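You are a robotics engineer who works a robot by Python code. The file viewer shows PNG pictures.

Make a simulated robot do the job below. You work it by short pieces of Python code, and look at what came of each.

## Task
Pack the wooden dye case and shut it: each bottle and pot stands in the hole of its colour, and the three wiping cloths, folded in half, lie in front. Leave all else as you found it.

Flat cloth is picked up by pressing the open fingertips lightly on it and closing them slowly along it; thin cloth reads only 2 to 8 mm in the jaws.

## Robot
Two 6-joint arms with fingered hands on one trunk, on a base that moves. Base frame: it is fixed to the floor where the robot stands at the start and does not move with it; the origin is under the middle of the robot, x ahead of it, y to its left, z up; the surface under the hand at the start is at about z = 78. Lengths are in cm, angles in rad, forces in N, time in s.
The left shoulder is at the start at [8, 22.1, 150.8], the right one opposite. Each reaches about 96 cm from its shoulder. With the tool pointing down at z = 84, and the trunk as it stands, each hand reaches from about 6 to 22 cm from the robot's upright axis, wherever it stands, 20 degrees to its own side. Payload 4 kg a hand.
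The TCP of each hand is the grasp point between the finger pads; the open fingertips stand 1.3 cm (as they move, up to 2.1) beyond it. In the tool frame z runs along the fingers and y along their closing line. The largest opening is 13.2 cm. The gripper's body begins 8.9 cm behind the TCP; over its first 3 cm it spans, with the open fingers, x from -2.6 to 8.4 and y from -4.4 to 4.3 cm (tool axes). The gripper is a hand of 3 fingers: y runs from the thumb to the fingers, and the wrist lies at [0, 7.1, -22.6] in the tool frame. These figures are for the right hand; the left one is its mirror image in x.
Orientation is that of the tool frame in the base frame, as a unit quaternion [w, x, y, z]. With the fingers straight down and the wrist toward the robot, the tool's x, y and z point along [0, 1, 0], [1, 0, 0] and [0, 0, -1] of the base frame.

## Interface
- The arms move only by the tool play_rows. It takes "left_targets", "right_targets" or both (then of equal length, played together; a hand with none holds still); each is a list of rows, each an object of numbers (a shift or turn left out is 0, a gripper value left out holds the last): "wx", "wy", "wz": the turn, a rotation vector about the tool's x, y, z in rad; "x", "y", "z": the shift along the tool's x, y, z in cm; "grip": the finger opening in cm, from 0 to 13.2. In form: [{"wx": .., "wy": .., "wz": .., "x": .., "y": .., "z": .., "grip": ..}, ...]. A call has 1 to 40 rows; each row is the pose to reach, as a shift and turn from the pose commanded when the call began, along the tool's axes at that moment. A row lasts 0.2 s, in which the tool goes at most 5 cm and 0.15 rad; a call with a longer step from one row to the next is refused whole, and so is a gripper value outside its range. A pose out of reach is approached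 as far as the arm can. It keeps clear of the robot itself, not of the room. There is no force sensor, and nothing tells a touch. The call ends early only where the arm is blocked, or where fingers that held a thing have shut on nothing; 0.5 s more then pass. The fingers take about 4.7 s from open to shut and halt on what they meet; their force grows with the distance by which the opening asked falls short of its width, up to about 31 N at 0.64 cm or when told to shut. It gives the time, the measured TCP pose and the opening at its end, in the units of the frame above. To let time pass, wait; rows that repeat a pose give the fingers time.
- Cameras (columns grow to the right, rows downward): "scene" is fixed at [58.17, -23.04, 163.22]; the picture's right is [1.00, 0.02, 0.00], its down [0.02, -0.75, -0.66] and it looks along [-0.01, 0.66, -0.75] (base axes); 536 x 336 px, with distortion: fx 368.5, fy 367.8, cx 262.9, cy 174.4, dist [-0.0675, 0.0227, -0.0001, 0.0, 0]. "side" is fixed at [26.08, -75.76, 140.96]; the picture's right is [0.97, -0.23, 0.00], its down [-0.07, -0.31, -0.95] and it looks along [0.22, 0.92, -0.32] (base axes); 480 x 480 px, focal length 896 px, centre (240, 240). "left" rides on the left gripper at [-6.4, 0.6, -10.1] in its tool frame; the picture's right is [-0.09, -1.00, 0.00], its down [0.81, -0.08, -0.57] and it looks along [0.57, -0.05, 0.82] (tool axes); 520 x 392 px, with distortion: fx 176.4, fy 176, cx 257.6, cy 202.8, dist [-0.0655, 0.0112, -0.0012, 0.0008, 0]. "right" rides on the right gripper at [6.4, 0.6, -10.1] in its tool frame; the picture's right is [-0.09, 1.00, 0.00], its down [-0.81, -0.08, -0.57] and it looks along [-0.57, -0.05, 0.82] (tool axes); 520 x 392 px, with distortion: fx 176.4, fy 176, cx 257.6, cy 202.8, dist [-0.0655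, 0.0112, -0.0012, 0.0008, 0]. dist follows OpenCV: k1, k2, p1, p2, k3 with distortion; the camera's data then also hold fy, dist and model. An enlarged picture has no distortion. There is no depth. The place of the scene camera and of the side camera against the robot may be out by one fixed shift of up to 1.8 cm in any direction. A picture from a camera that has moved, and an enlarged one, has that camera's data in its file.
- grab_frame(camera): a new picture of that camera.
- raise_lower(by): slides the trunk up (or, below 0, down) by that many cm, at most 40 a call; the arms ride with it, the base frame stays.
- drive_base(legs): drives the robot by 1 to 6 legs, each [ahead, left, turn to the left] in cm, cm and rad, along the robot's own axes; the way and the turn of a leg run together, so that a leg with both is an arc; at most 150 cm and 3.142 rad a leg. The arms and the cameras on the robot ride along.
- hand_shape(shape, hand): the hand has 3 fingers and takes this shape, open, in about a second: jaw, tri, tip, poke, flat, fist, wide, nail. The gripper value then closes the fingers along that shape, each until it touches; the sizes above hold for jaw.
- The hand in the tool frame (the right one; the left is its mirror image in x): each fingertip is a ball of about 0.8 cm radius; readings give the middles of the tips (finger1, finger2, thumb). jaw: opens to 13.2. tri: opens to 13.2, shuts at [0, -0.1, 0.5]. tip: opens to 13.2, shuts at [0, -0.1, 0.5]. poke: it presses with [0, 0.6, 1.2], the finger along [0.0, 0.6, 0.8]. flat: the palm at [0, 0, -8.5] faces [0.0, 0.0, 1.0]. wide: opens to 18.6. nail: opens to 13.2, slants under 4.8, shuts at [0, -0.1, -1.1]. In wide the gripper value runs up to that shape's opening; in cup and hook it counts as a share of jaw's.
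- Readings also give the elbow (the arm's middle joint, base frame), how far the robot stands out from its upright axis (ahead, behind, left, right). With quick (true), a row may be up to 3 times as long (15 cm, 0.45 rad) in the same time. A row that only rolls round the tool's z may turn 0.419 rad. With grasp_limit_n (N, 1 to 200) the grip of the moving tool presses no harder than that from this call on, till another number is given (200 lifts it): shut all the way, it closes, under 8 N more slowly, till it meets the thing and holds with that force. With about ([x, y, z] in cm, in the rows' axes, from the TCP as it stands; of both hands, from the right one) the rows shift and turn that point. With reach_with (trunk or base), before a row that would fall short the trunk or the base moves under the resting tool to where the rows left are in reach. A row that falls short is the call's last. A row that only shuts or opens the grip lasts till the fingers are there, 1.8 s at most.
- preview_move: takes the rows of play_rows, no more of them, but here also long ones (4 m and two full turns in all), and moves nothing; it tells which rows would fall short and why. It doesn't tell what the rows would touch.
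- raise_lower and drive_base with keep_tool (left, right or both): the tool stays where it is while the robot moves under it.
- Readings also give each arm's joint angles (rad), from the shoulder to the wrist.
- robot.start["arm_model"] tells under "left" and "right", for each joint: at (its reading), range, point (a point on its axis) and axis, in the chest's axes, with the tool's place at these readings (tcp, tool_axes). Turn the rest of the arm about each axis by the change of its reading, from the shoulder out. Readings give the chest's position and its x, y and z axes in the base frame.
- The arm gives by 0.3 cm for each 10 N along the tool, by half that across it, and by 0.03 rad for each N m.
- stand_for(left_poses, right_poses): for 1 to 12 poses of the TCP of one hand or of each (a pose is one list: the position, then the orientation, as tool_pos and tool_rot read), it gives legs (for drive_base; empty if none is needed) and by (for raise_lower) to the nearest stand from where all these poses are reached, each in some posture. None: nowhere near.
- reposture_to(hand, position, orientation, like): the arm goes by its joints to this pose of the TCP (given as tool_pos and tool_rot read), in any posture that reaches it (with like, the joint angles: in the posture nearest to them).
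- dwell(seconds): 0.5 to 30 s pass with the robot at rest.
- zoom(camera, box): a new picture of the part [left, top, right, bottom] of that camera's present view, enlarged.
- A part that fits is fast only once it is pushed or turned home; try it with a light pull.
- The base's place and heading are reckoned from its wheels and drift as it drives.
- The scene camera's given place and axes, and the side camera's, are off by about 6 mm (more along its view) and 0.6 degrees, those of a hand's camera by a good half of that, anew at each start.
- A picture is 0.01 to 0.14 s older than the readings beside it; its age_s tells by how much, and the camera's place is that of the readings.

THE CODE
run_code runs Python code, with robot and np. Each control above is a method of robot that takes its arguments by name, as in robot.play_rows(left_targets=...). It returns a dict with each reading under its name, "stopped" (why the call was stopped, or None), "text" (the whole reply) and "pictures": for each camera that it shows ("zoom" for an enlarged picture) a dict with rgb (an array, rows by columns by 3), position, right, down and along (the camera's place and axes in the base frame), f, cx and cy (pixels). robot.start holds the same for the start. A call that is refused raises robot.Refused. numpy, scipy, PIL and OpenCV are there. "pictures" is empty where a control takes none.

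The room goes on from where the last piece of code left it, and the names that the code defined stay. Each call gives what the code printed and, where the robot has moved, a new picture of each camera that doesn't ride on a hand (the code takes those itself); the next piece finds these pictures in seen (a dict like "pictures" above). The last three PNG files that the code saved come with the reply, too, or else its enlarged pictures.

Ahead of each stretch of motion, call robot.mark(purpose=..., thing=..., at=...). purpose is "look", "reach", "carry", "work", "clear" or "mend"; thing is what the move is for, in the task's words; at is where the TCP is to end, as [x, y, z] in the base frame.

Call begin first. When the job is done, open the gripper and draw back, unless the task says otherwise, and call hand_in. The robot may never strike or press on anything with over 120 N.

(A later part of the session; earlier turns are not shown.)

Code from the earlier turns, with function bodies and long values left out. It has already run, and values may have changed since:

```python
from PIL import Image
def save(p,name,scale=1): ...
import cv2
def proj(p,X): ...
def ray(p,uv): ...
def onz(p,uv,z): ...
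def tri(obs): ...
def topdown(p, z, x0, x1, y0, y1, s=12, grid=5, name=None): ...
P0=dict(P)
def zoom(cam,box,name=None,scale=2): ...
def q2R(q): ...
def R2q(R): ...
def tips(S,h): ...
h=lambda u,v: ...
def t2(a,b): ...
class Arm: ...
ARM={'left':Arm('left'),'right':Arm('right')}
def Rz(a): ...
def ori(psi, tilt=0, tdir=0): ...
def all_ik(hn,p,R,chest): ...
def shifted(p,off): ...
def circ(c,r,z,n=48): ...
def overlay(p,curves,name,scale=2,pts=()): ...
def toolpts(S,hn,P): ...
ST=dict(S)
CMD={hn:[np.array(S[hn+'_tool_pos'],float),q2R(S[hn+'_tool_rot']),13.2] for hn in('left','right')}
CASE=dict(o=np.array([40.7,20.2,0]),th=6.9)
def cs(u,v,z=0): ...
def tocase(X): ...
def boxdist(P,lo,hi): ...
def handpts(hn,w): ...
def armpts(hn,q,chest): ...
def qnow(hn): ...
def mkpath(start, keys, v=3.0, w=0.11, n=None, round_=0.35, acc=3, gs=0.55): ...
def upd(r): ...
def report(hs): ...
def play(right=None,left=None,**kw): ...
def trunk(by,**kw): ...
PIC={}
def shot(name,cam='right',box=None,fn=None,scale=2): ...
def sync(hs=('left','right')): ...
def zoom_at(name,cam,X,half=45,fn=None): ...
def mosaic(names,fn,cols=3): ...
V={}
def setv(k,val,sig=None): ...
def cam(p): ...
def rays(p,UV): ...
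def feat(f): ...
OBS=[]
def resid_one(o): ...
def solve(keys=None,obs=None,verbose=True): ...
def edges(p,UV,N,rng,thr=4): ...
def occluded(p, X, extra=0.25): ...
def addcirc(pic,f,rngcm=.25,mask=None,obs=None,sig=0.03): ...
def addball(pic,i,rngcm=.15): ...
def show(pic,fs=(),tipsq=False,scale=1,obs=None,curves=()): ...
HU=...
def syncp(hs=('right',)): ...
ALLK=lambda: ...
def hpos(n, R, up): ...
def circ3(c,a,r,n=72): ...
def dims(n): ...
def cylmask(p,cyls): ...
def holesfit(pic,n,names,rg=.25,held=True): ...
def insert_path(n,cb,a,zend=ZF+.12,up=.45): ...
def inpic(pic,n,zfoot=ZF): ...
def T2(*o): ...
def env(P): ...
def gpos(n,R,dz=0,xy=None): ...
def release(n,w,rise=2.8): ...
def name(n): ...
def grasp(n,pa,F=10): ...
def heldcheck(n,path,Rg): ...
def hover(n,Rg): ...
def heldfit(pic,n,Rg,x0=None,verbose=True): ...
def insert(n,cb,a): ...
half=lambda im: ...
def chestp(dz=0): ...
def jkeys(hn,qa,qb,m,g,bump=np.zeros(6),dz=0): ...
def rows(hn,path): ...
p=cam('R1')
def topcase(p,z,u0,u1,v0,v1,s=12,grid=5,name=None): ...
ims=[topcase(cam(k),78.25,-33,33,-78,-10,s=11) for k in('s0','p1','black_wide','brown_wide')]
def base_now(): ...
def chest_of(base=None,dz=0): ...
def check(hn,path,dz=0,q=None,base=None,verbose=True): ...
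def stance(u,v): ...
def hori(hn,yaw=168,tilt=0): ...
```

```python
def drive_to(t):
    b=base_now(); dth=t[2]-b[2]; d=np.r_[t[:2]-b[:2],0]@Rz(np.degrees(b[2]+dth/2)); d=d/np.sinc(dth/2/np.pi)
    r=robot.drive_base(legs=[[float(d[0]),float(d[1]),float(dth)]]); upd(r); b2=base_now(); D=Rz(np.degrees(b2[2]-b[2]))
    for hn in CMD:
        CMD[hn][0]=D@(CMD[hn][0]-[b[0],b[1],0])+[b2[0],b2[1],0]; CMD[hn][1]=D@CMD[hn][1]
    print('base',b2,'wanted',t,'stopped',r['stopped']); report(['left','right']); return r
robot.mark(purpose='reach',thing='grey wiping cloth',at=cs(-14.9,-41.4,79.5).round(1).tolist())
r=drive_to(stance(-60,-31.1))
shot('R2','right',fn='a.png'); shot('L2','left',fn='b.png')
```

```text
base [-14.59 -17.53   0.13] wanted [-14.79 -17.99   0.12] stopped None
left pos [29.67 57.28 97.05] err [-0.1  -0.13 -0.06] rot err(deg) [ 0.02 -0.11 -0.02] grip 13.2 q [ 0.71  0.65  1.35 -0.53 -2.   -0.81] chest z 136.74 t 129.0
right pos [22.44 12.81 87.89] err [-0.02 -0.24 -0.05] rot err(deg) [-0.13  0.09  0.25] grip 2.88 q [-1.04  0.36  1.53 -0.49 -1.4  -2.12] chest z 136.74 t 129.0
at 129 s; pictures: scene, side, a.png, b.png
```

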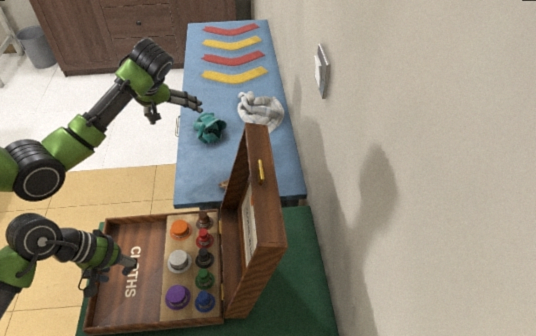

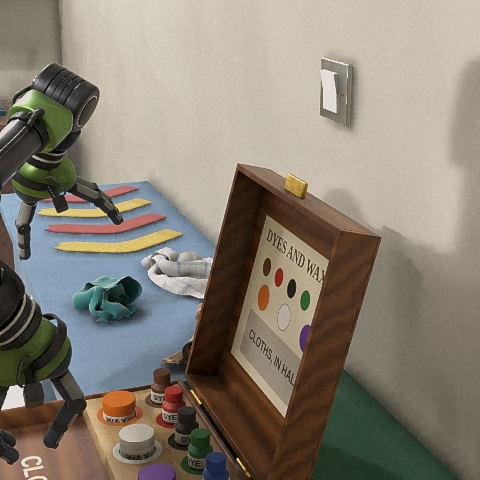

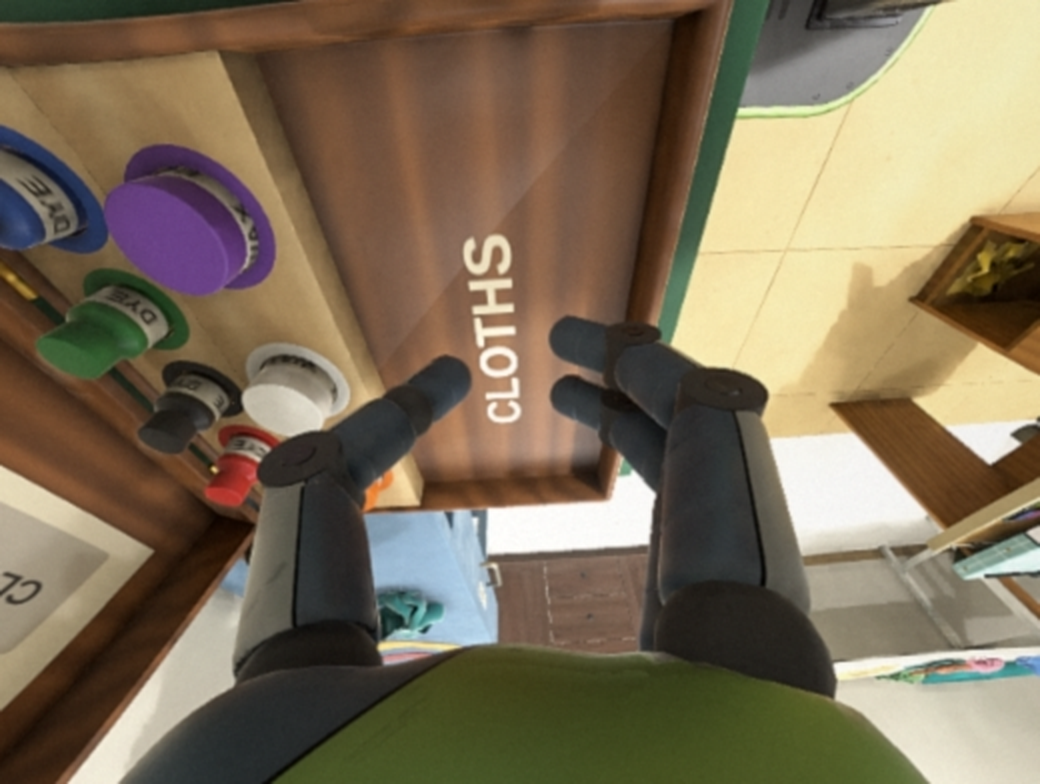

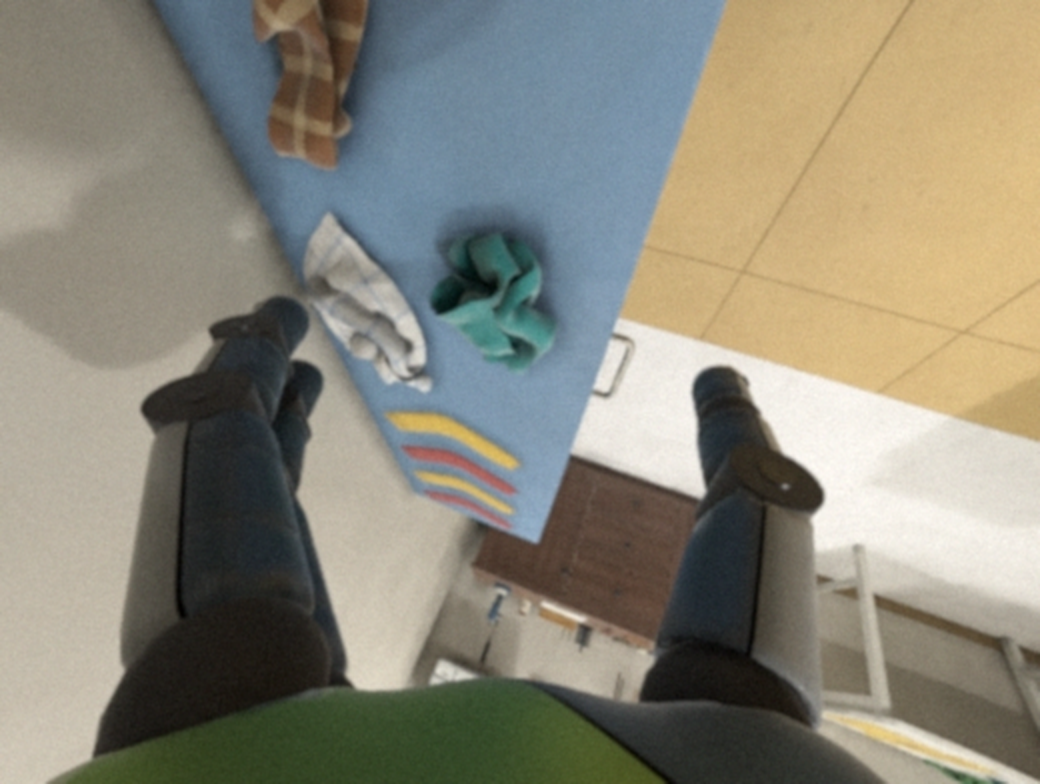

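```python
CASE0=dict(o=CASE['o'].copy(),th=CASE['th']); DR=np.zeros(3)  # odometry frame -> map: shift x,y and turn (deg) about the case
def o2m(P): return (np.asarray(P,float)-CASE0['o'])@Rz(DR[2]).T+CASE0['o']+[DR[0],DR[1],0]
def m2o(P): return (np.asarray(P,float)-CASE0['o']-[DR[0],DR[1],0])@Rz(DR[2])+CASE0['o']
def setdrift(d):
    DR[:]=d; CASE['o']=m2o(CASE0['o']); CASE['th']=CASE0['th']-DR[2]
def mapcam(pic):
    q=cam(pic); q['position']=o2m(q['position'])
    for k in('right','down','along'): q[k]=Rz(DR[2])@q[k]
    return q
def draw(p,curves,scale=2):
    im=np.ascontiguousarray(cv2.resize(np.asarray(p['rgb']).astype('uint8'),None,fx=scale,fy=scale,interpolation=cv2.INTER_CUBIC))
    for C in curves:
        uv,d=proj(p,C); k=(d>0.3*np.linalg.norm(C-p['position'],axis=1))
        if k.sum()>1 and np.abs(uv[k]).max()<5000: cv2.polylines(im,[np.round(((uv[k]+.5)*scale-.5)*16).astype(np.int32)],False,(0,255,255),1,cv2.LINE_AA,4)
    return im
def poly(P,n=12):
    P=np.array(P,float); return np.vstack([np.linspace(P[i],P[i+1],n) for i in range(len(P)-1)])
def casecurves():
    C=[m2o(circ(V['h_'+n],dims(n)[0],78.6+dims(n)[2])) for n in HU]+[m2o(circ(*feat(('ring',n)))) for n in HU]
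    C.append(poly([cs(-10.25,14.4,81),cs(-10.25,-14.4,81)])); C.append(poly([cs(4.1,15,81.5),cs(-27.1,15,81.5),cs(-27.1,-15,81.5),cs(4.1,-15,81.5)]))
    C.append(poly([cs(-10.25,14.3,78.6),cs(-26.4,14.3,78.6),cs(-26.4,-14.3,78.6),cs(-10.25,-14.3,78.6),cs(-10.25,14.3,78.6)]))
    return C
Image.fromarray(draw(cam('R2'),casecurves())).save('a.png')
topdown(cam('R2'),0,-130,40,-60,130,s=4,grid=10,name='b.png')
```

```text
at 129 s; pictures: a.png, b.png
```

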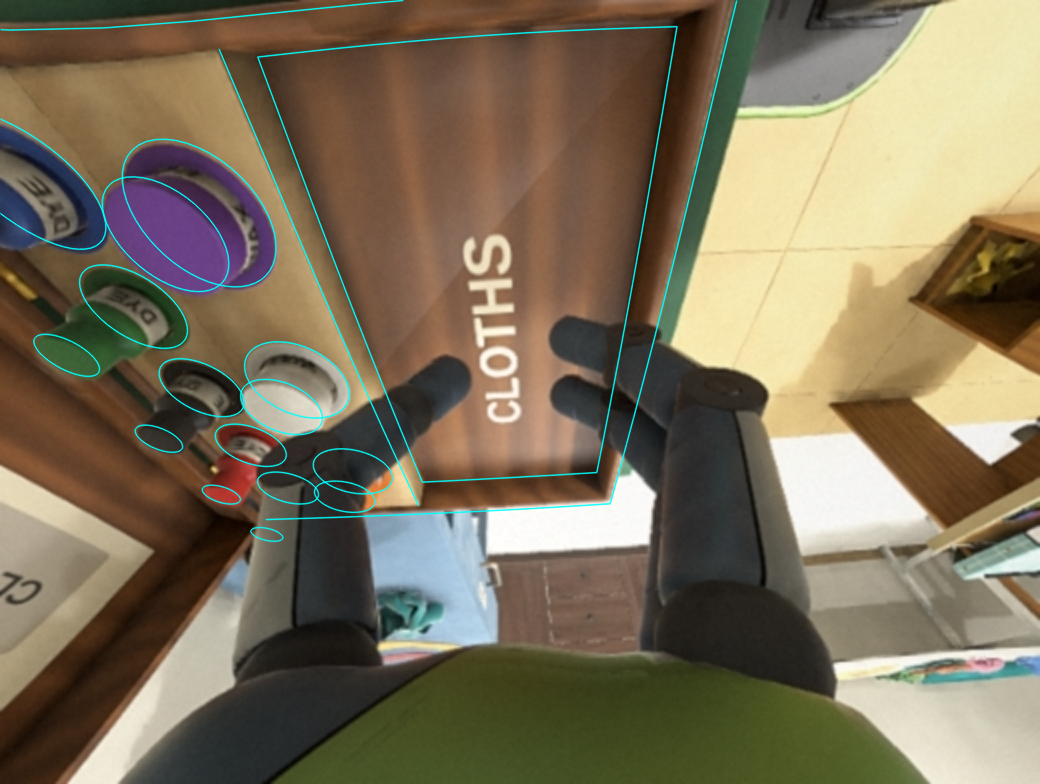

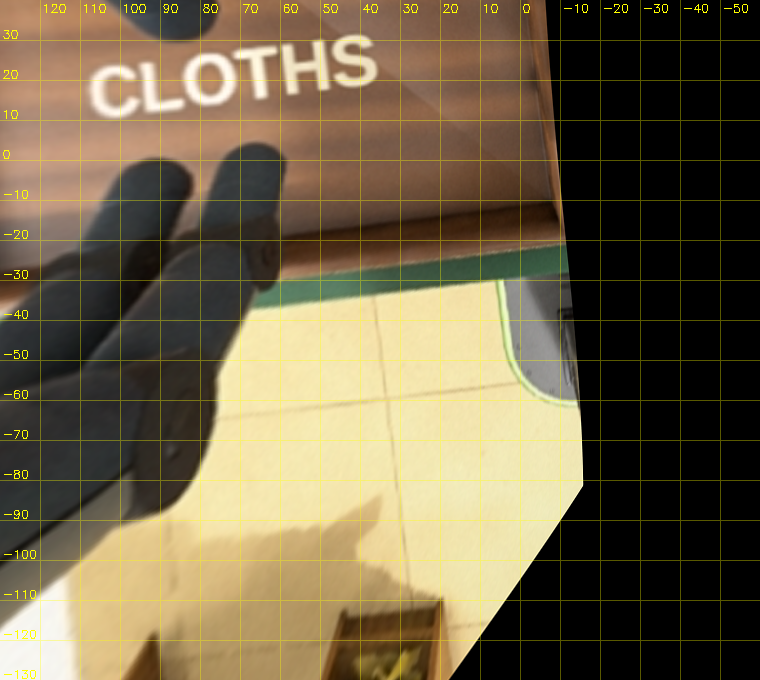

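```python
_env=env
def env(P):
    keep=dict(CASE); CASE.update(CASE0); o=_env(o2m(P)); CASE.update(keep); o['table']=np.where(tocase(P)[:,0]>-33,P[:,2]-78.08,99); return o
def jkeys(hn,qa,qb,m,g,bump=np.zeros(6)):
    out=[]; ch,Rb=chest_of()
    for s in np.linspace(0,1,m+1)[1:]:
        p,R,_,_=ARM[hn].fk(qa+(qb-qa)*s+bump*np.sin(np.pi*s)); out.append((Rb@p+ch,Rb@R,g[0]+(g[1]-g[0])*s))
    return out
def both(kr,kl,**kw):
    a=mkpath(CMD['right'],kr,**kw); b=mkpath(CMD['left'],kl,**kw); n=max(len(a),len(b)); kw['n']=n
    return mkpath(CMD['right'],kr,**kw),mkpath(CMD['left'],kl,**kw)
def check2(pr,pl,**kw):
    check('right',pr,**kw); check('left',pl,**kw)
    d=[]
    for a,b in zip(pr,pl):
        A=handpts('right',a[2]); B=handpts('left',b[2]); PA=a[0]+A[:,:3]@a[1].T; PB=b[0]+B[:,:3]@b[1].T
        d.append((np.linalg.norm(PA[:,None]-PB[None],axis=2)-A[:,3][:,None]-B[:,3][None]).min())
    print(' hands apart %.1f'%min(d))
def preview(pr,pl):
    t=robot.preview_move(right_targets=rows('right',pr[:40]),left_targets=rows('left',pl[:40]))['text']; print(t[:400].split('\n')[0]); return t.startswith('every')
sync()
W0=4.5
pr_=(cs(-14.9,-41.4,87),hori('right'),W0); pl_=(cs(-14.9,-20.9,87),hori('left'),W0)
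ql=check('left',[(pl_[0]+[0,0,2],pl_[1],W0)],q=[-.43,-.1,2.1,-.4,-1.4,-2.55])
jk=jkeys('left',qnow('left'),ql,8,(13.2,W0),bump=np.array([.1,-.2,.3,0,.1,0]))
for k in jk: print(tocase(k[0]))
pr,pl=both([(cs(-18,-12,90),hori('right',170,6),3.5),(cs(-15.5,-35,89),hori('right'),W0),pr_],jk+[pl_],v=4,w=.13)
check2(pr,pl); preview(pr,pl)
```

```text
left 1 rows; ikerr 0.00 margin 0.43 (0, 5) dq 0.00 q [-0.45 -0.08  2.13 -0.4  -1.47 -2.57] {}
[-3.99 30.11 95.58]
[-3.14 21.38 94.38]
[-3.7  12.79 93.72]
[-5.15  4.7  93.2 ]
[-7.13 -2.73 92.48]
[-9.44 -9.47 91.46]
[-12.03 -15.53  90.22]
[-14.9 -20.9  89. ]
right 27 rows; ikerr 0.00 margin 0.41 (9, 4) dq 0.04 q [-0.4  -0.12  2.11 -0.39 -1.41 -2.58] {}
left 27 rows; ikerr 0.01 margin 0.01 (0, 4) dq 0.08 q [-0.45 -0.1   2.09 -0.4  -1.42 -2.55] {}
 hands apart 10.3
every row is in reach
at 129 s; pictures: scene, side
```

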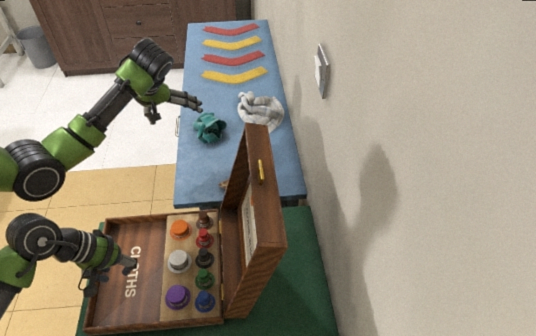

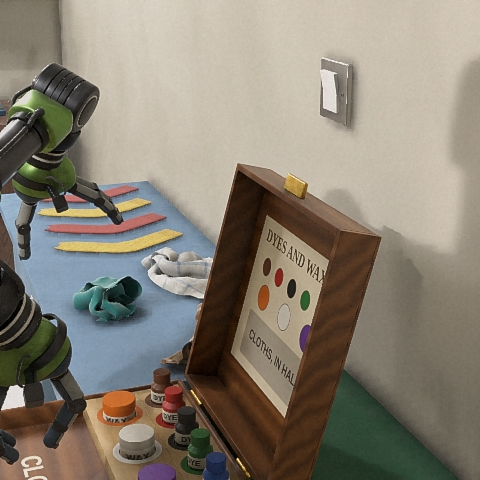

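```python
robot.mark(purpose='reach',thing='grey wiping cloth',at=cs(-14.9,-41.4,79.5).round(1).tolist())
play(right=pr,left=pl)
shot('gR','right'); shot('gL','left')
mosaic([draw(cam('gR'),casecurves(),1),draw(cam('gL'),casecurves(),1)],'a.png',2)
mosaic([topcase(cam(k),78.3,-32,2,-48,-14,s=20,grid=2) for k in('gR','gL')],'b.png',2)
```

```text
right pos [ 31.11 -22.84  86.96] err [-0.12 -0.07 -0.04] rot err(deg) [-0.01 -0.16 -0.03] grip 4.44 q [-0.41 -0.12  2.11 -0.39 -1.4  -2.57] chest z 136.74 t 135.5
left pos [28.75 -2.56 87.13] err [-0.   -0.14  0.13] rot err(deg) [0.13 0.19 0.04] grip 4.56 q [-0.44 -0.1   2.09 -0.4  -1.42 -2.56] chest z 136.74 t 135.5
at 135 s; pictures: scene, side, a.png, b.png
```

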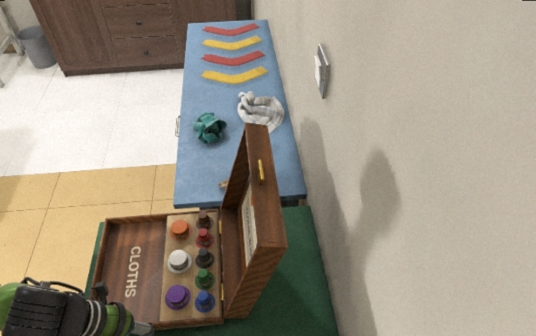

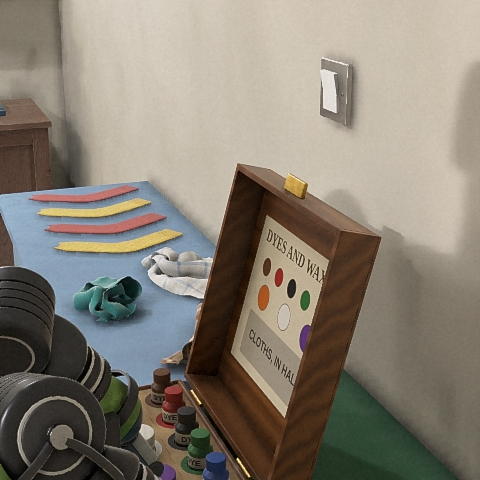

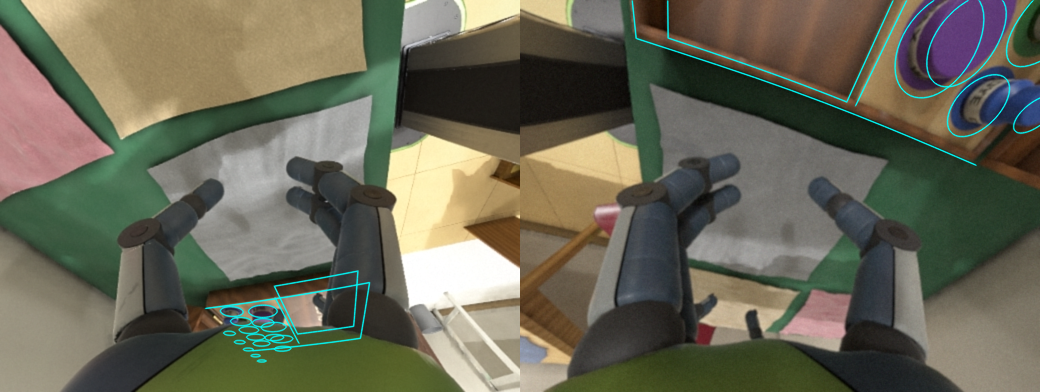

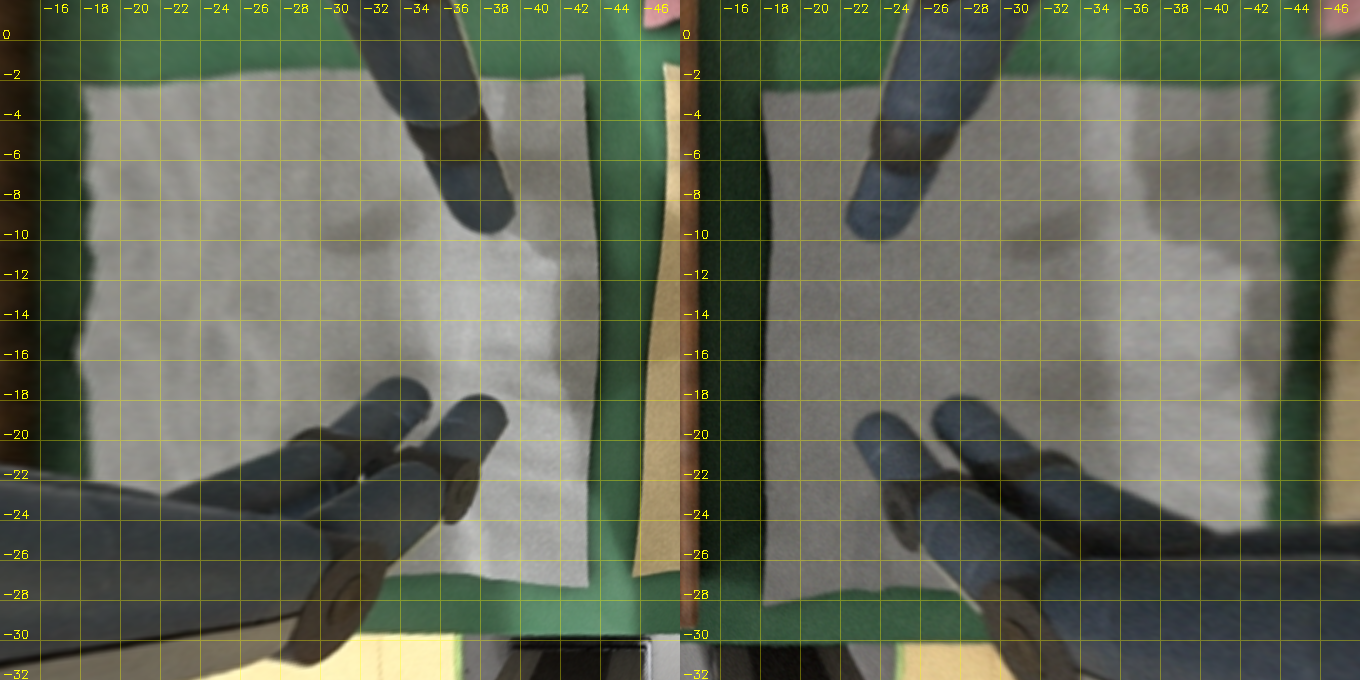

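```python
shot('gL_tips','left',[150,110,370,276])
for i in range(3): addball('gL_tips',i,.4)
solve(['left_t','left_r'],[o for o in OBS if o['pic']=='gL_tips'])
for i in range(3): addball('gL_tips',i,.15)
solve(['left_t','left_r'],[o for o in OBS if o['pic']=='gL_tips'])
syncp(('left','right'))
ZP=79.42
gr=cs(-14.5,-42.0,ZP); gl=cs(-15.0,-20.35,ZP)
pr,pl=both([(gr+[0,0,1.2],hori('right'),W0),(gr,None,W0,.5)],[(gl+[0,0,1.2],hori('left'),W0),(gl,None,W0,.5)],v=2.2,acc=2,round_=.15)
check2(pr,pl); play(right=pr,left=pl); print(ST['right_fingertips'],ST['left_fingertips'])
shot('pR','right',[150,110,370,276]); shot('pL','left',[150,110,370,276])
mosaic([show('gL_tips',tipsq=True),show('pR'),show('pL')],'a.png',3)
```

```text
cost 11.9 n 37
  left_t [ 0.62 -0.23  0.55] +- [0.12 0.09 0.17];  left_r [ 0.01  0.05 -0.02] +- [0.39 0.4  0.38];
cost 3.7 n 48
  left_t [ 0.6  -0.28  0.37] +- [0.1  0.09 0.16];  left_r [0.07 0.06 0.02] +- [0.39 0.4  0.36];
right 8 rows; ikerr 0.01 margin 0.43 (0, 5) dq 0.06 q [-0.38 -0.16  1.92 -0.4  -1.19 -2.51] {'hand-table': (-0.0, 7, 0)}
left 8 rows; ikerr 0.01 margin 0.46 (0, 5) dq 0.06 q [-0.43 -0.15  1.91 -0.42 -1.2  -2.47] {'hand-case': (3.7, 7, 14), 'hand-table': (-0.0, 7, 0)}
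 hands apart 10.6
right pos [ 31.73 -23.28  79.49] err [0.04 0.04 0.07] rot err(deg) [-0.01 -0.16 -0.03] grip 4.44 q [-0.39 -0.15  1.92 -0.41 -1.19 -2.5 ] chest z 136.75 t 137.3
left pos [28.5  -1.93 79.56] err [-0.09 -0.04  0.14] rot err(deg) [0.13 0.19 0.04] grip 4.56 q [-0.42 -0.15  1.92 -0.41 -1.21 -2.48] chest z 136.75 t 137.3
[[1.14, 2.97, 0.54], [-1.15, 3.0, 0.45], [0.03, -3.17, 0.36]] [[-1.23, 3.07, 0.62], [1.26, 3.06, 0.59], [0.07, -3.2, 0.39]]
at 137 s; pictures: scene, side, a.png
```

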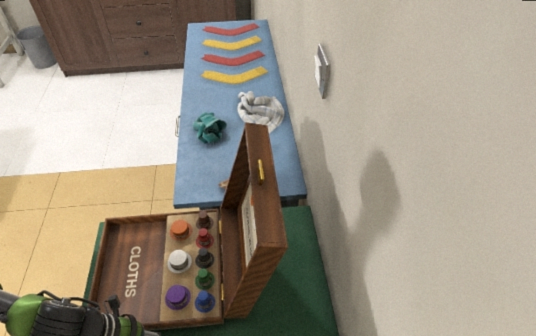

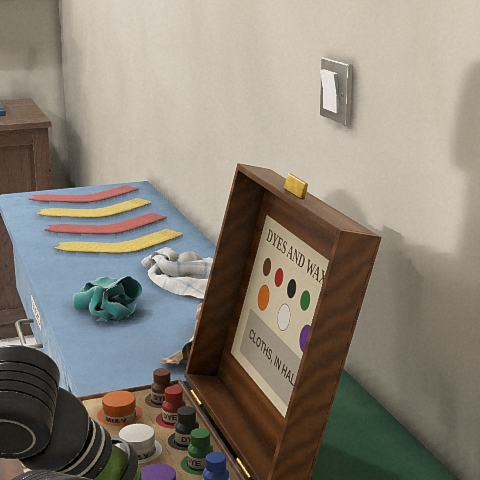

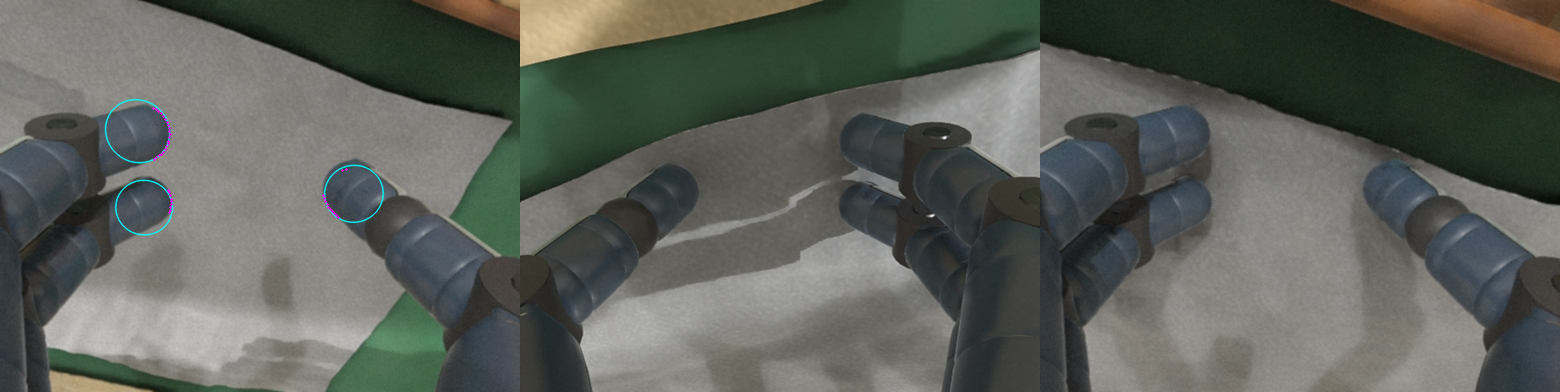

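```python
def pinch_rows(hn,dz,w0,R=None):
    p,Rc,_=CMD[hn]; R=Rc if R is None else R; p=p+[0,0,dz]
    ws=[w0]+list(np.arange(w0-.4,1.25,-.4))+[0,0]
    return [(p,R,float(w)) for w in ws]
pr=pinch_rows('right',-.2,W0,hori('right',168,-1.2)); pl=pinch_rows('left',-.25,W0,hori('left',168,-1.2))
robot.mark(purpose='work',thing='grey wiping cloth',at=pr[-1][0].round(1).tolist())
play(right=pr,left=pl,grasp_limit_n=20); print(ST['right_fingertips'],ST['left_fingertips'])
def handviews(fn='a.png'):
    shot('cR','right',[170,120,350,256]); shot('cL','left',[170,120,350,256]); shot('wR','right'); shot('wL','left')
    mosaic([cv2.resize(np.asarray(PIC[k]['rgb']),None,fx=1.4,fy=1.4,interpolation=cv2.INTER_CUBIC) for k in('cR','cL','wR','wL')],fn,2)
handviews()
```

```text
right pos [ 31.77 -23.24  79.35] err [0.08 0.08 0.13] rot err(deg) [ 0.03 -0.21 -0.03] grip 0.0 q [-0.38 -0.14  1.91 -0.39 -1.2  -2.51] chest z 136.74 t 143.4
left pos [28.51 -1.92 79.34] err [-0.08 -0.03  0.17] rot err(deg) [0.25 0.14 0.03] grip 0.43 q [-0.42 -0.14  1.9  -0.41 -1.22 -2.49] chest z 136.74 t 143.4
[[1.21, 0.04, 0.4], [-1.18, 0.06, 0.33], [-0.02, -0.38, 0.31]] [[-1.21, 0.47, 0.26], [1.2, 0.5, 0.28], [0.0, -0.12, -0.06]]
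at 144 s; pictures: scene, side, a.png
```

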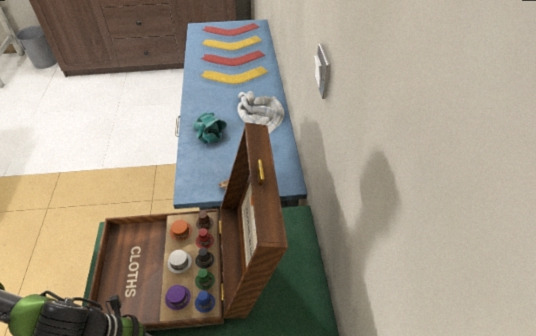

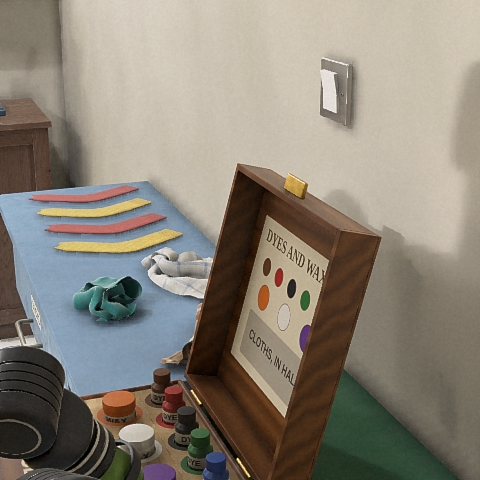

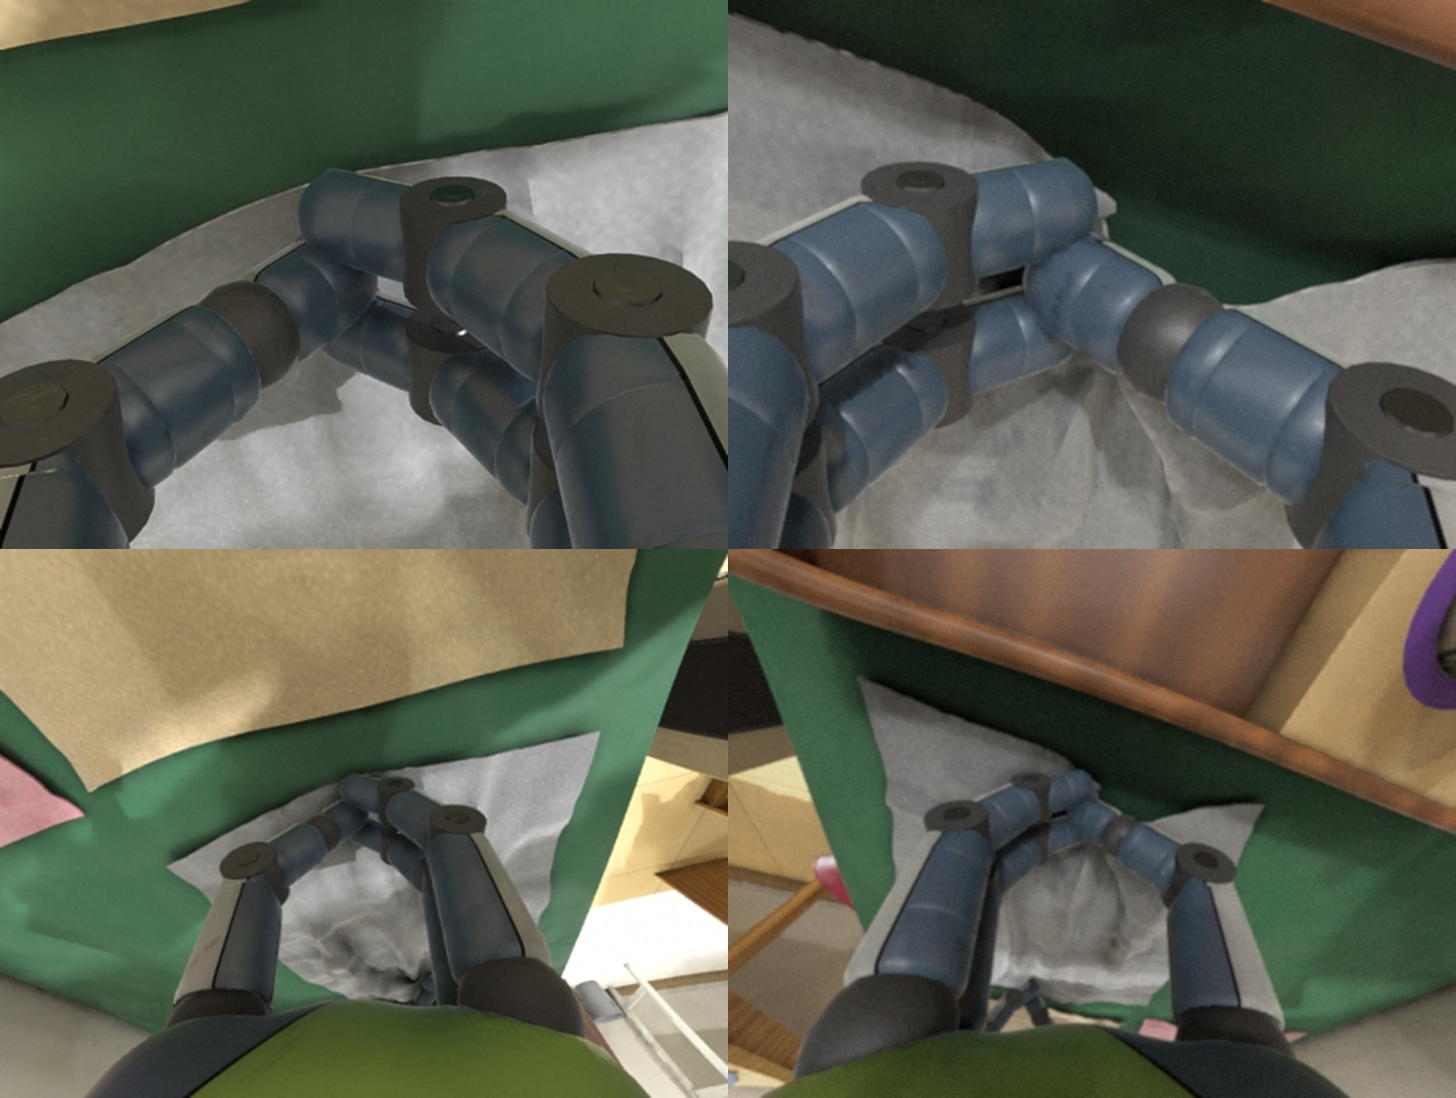

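```python
mosaic([topcase(cam(k),78.3,-32,2,-48,-14,s=20,grid=2) for k in('wR','wL')],'b.png',2)
shot('zR','right',[215,135,305,203]); shot('zL','left',[215,135,305,203])
mosaic([show('zR',scale=2),show('zL',scale=2)],'a.png',2)
for hn in('right','left'): print(hn,tocase(tips(ST,hn)))
```

```text
right [[-14.71 -43.11  78.96]
 [-14.23 -40.77  79.02]
 [-14.05 -41.99  79.03]]
left [[-15.8  -19.29  79.1 ]
 [-15.33 -21.65  79.06]
 [-14.96 -20.35  79.4 ]]
at 144 s; pictures: b.png
```

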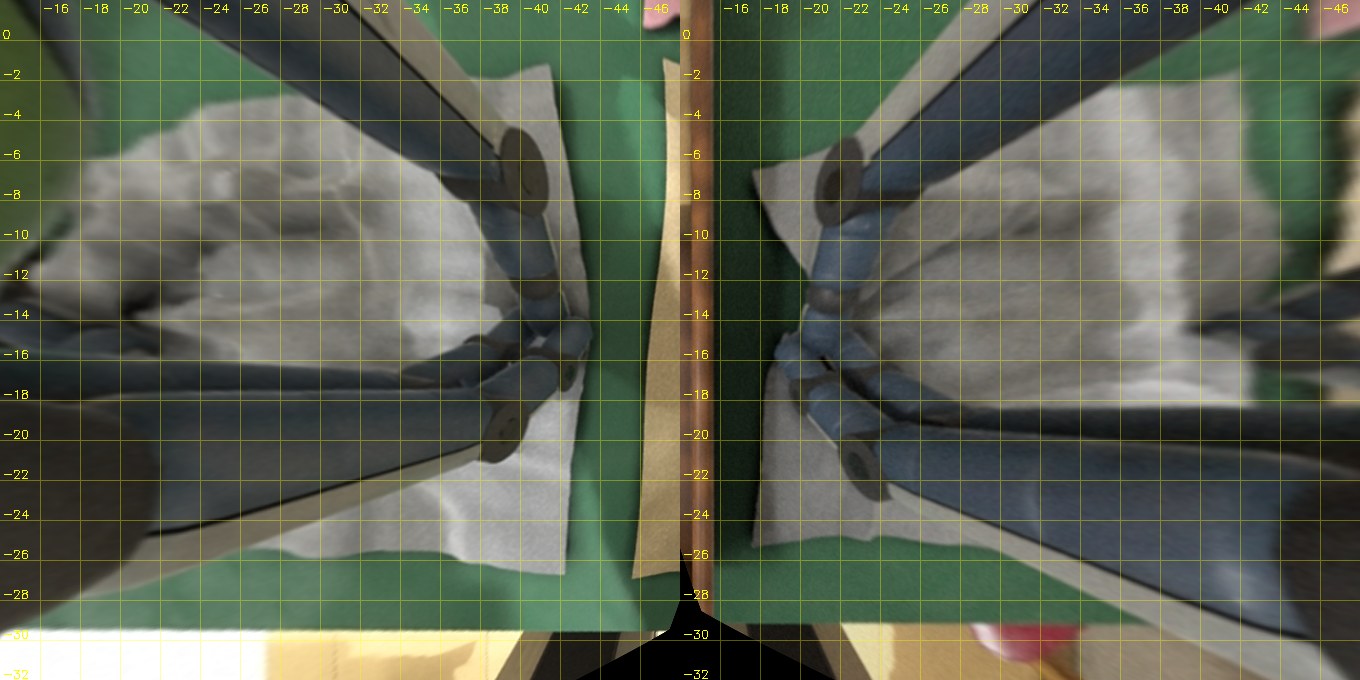

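```python
robot.mark(purpose='mend',thing='grey wiping cloth',at=cs(-14.1,-41.3,79).round(1).tolist())
Rr_=hori('right',168,-1.2); c=CMD['right'][0]; gr=cs(-14.1,-41.3,78.92)
pr=[(c+[0,0,.8],Rr_,0.0),(gr+[0,0,1.2],Rr_,0.0),(gr+[0,0,1.2],Rr_,W0),(gr+[0,0,.6],Rr_,W0),(gr+[0,0,.2],Rr_,W0),(gr,Rr_,W0)]
play(right=pr); print(ST['right_fingertips'])
play(right=pinch_rows('right',0,W0)); print(ST['right_fingertips'])
handviews(); mosaic([topcase(cam(k),78.3,-32,2,-48,-14,s=20,grid=2) for k in('wR','wL')],'b.png',2)
```

```text
right pos [ 32.12 -22.51  79.42] err [0.11 0.06 0.5 ] rot err(deg) [ 0.   -0.7  -0.03] grip 4.51 q [-0.4  -0.12  1.89 -0.41 -1.2  -2.49] chest z 136.76 t 145.8
[[1.23, 3.12, 0.55], [-1.22, 3.0, 0.54], [0.04, -3.09, 0.39]]
STOPPED stopped in row 11 (left hand): the held thing left the tool; the commanded pose is now the measured one time_s: 150.5
left_tool_pos: [28.5, -1.99, 79.52]
left_tool_rot: [0.006, 0.814, -0.581, -0.01]
left_grip_width: 0.0
left_shape: jaw
left_fingertips: [[-1.18, 0.16, 0.47], [1.29, 0.21, 0.42], [-0.02, 0.08, 0.26]]
left_joint angles: [-0.421, -0.136, 0.0, 1.909, -0.405, -1.227, -2.492]
left_elbow: [-10.6, 5.6, 99.1]
right_tool_pos: [32.03, -22.53, 79.2]
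right_tool_rot: [-0.007, -0.676, 0.737, 0.005]
right_grip_width: 0.86
right_shape: jaw
right_fingertips: [[1.19, 0.86, 0.35], [-1.23, 0.84, 0.3], [-0.08, -0.44, -0.02]]
right_joint angles: [-0.394, -0.122, 0.0, 1.887, -0.398, -1.208, -2.496]
right
right pos [ 32.03 -22.53  79.2 ] err [0.02 0.04 0.28] rot err(deg) [ 0.03 -0.21  0.13] grip 0.86 q [-0.39 -0.12  1.89 -0.4  -1.21 -2.5 ] chest z 136.73 t 150.5
[[1.19, 0.86, 0.35], [-1.23, 0.84, 0.3], [-0.08, -0.44, -0.02]]
at 151 s; pictures: scene, side, a.png, b.png
```

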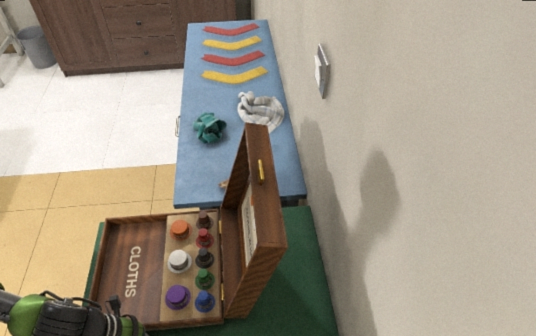

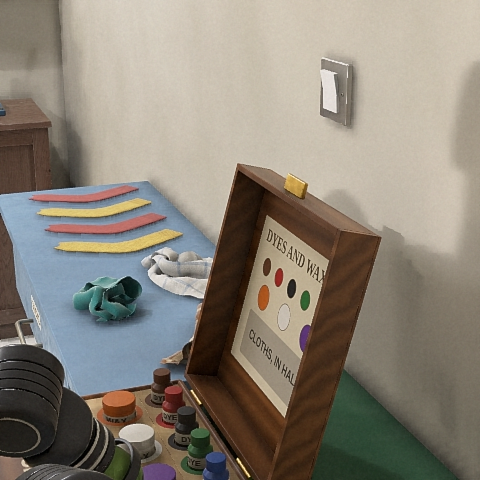

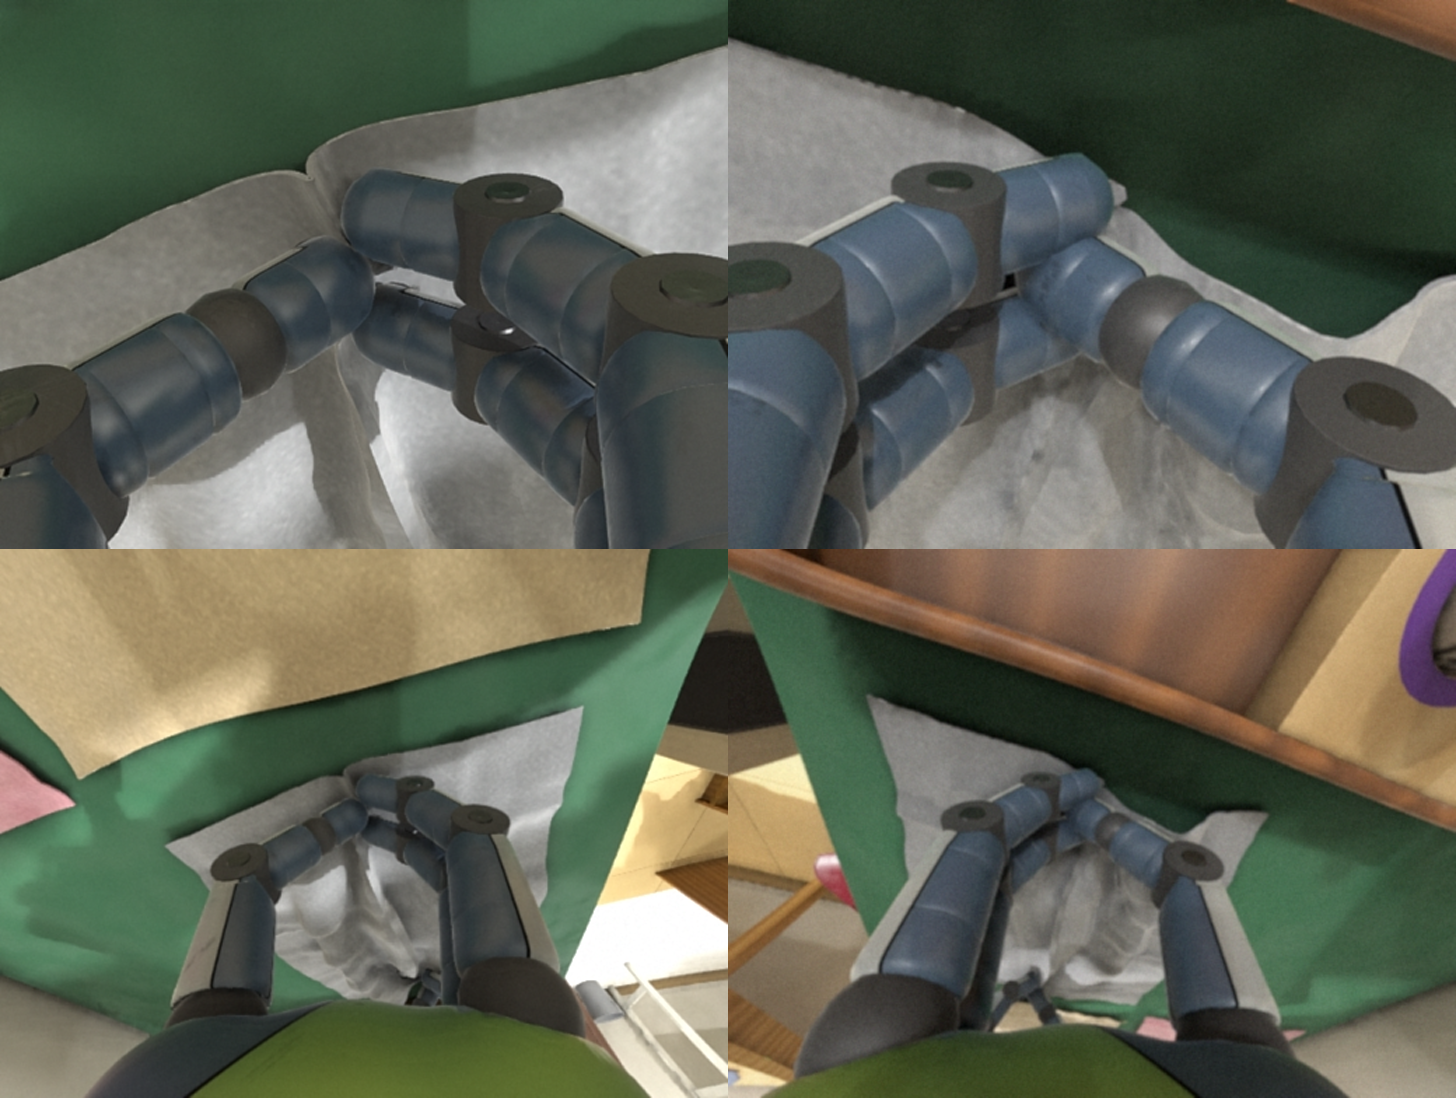

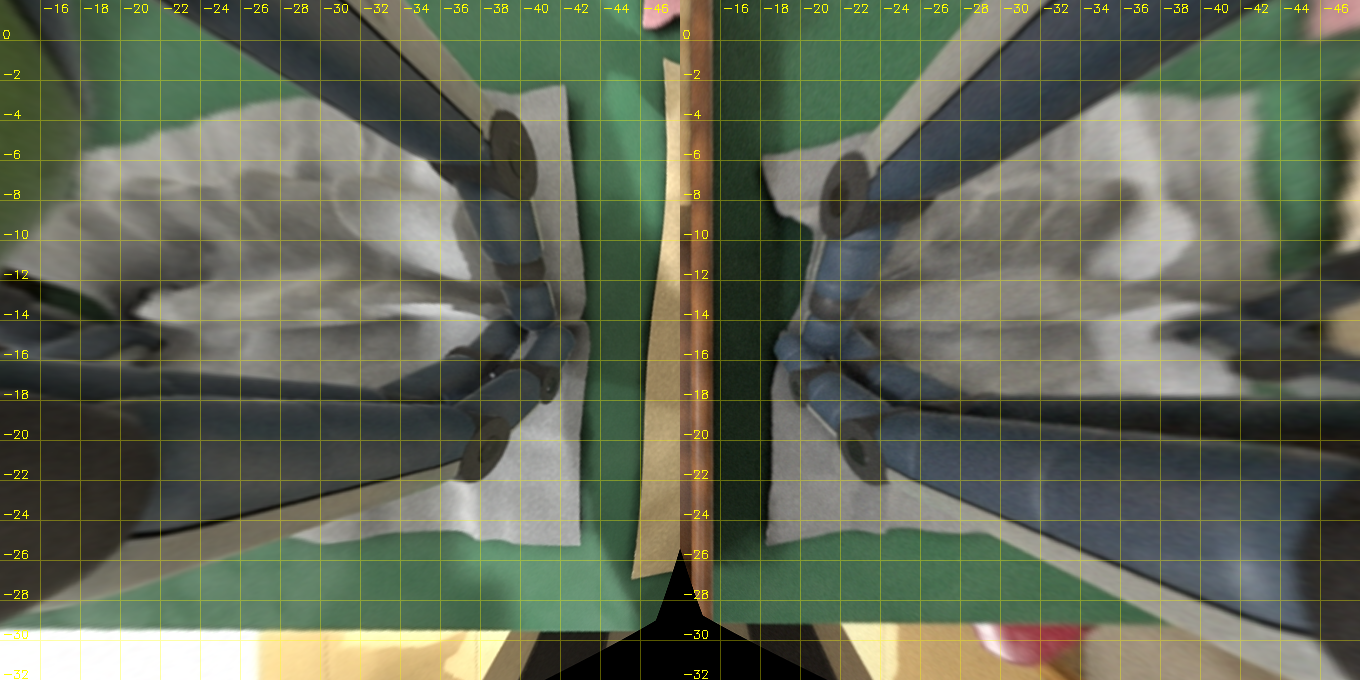

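```python
sync()
robot.mark(purpose='carry',thing='grey wiping cloth',at=(CMD['right'][0]+[0,0,2]).round(1).tolist())
pr,pl=both([(CMD['right'][0]+[0,0,2.2],hori('right'),0)],[(CMD['left'][0]+[0,0,1.9],hori('left'),0)],v=.6,acc=1)
play(right=pr,left=pl); print(ST['right_fingertips'],ST['left_fingertips'])
handviews()
```

```text
right pos [ 32.03 -22.58  81.26] err [ 0.   -0.05 -0.14] rot err(deg) [-0.07  0.25 -0.03] grip 0.48 q [-0.4  -0.13  1.95 -0.4  -1.25 -2.51] chest z 136.74 t 153.1
left pos [28.52 -1.94 81.37] err [ 0.02  0.05 -0.05] rot err(deg) [ 0.09 -0.07  0.04] grip 0.0 q [-0.42 -0.14  1.97 -0.41 -1.25 -2.5 ] chest z 136.74 t 153.1
[[1.18, 0.86, 0.38], [-1.19, 0.62, 0.26], [0.04, -0.26, -0.06]] [[-1.18, 0.31, 0.56], [1.14, 0.44, 0.42], [-0.03, -0.18, 0.16]]
at 153 s; pictures: scene, side, a.png
```

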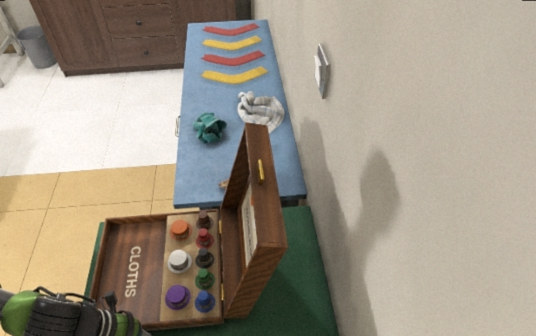

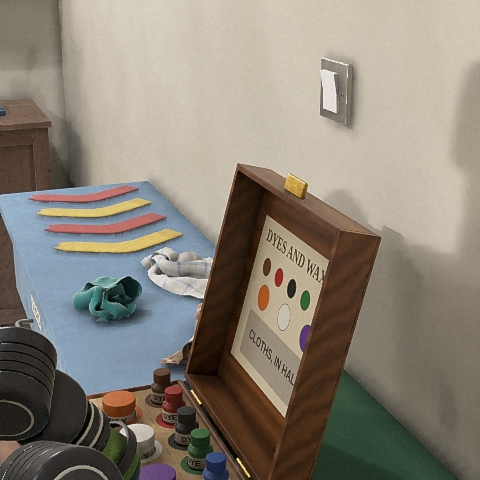

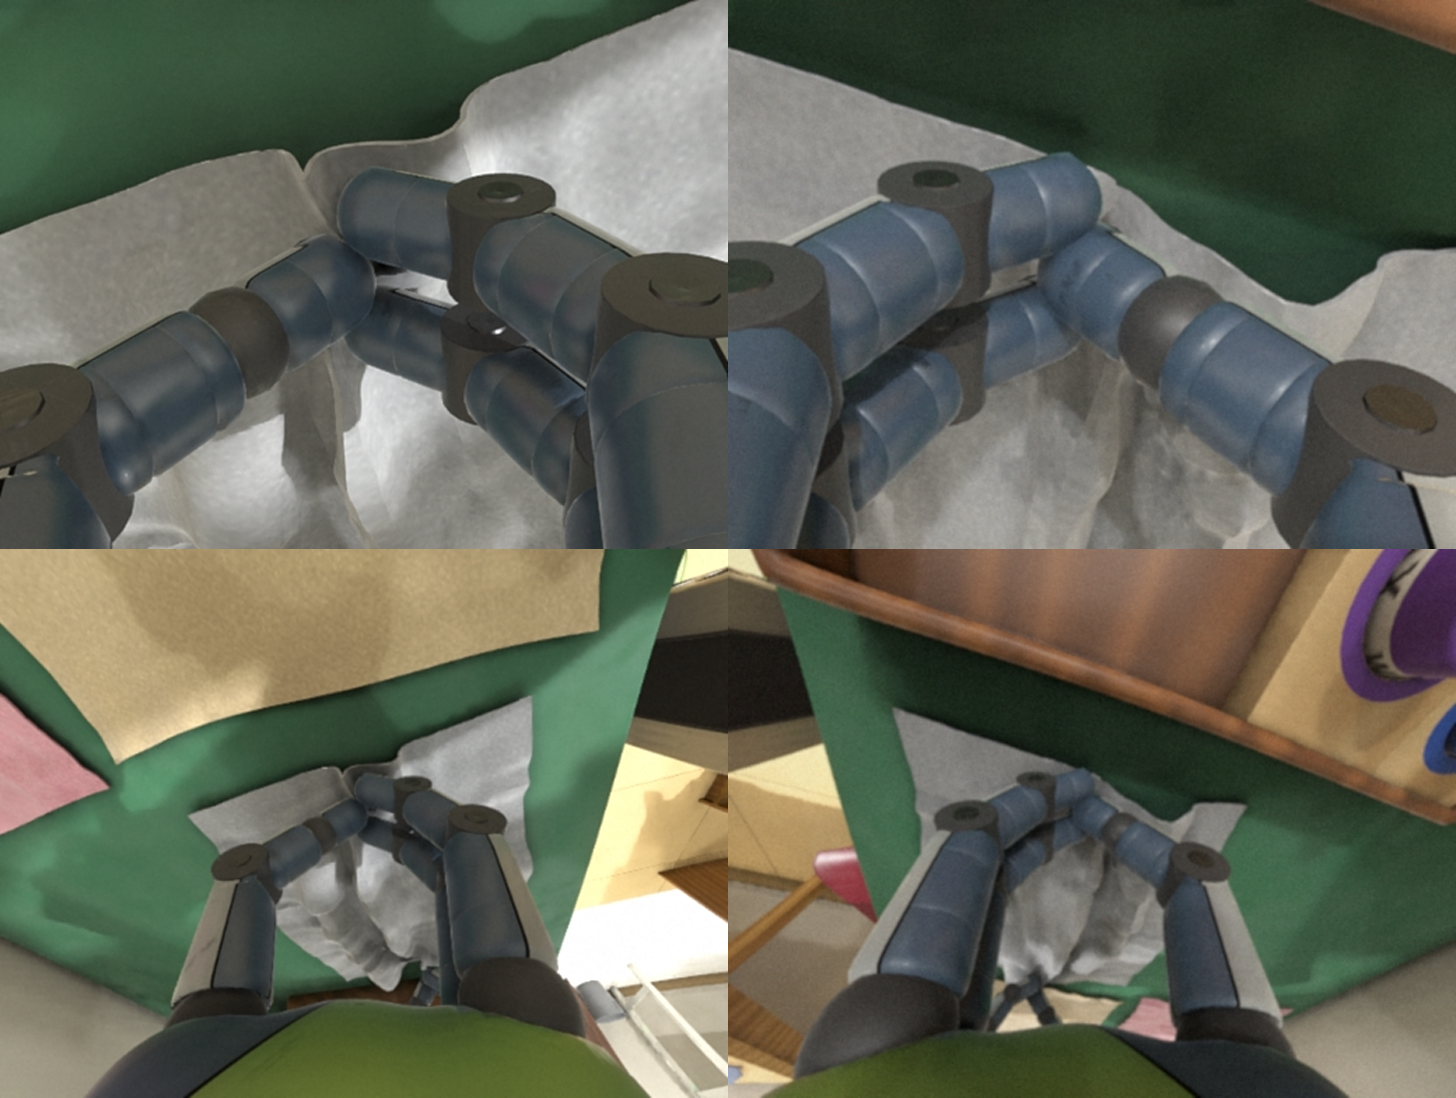

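```python
zoom_at('xR','right',np.array(ST['left_tool_pos'])+[0,-2,-2],60); zoom_at('xL','left',np.array(ST['right_tool_pos'])+[0,2,-2],60)
save(PIC['xR'],'a.png',2); save(PIC['xL'],'c.png',2)
mosaic([topcase(cam(k),78.3,-32,2,-48,-14,s=20,grid=2) for k in('wR','wL')],'b.png',2)
```

```text
at 153 s; pictures: a.png, c.png, b.png
```

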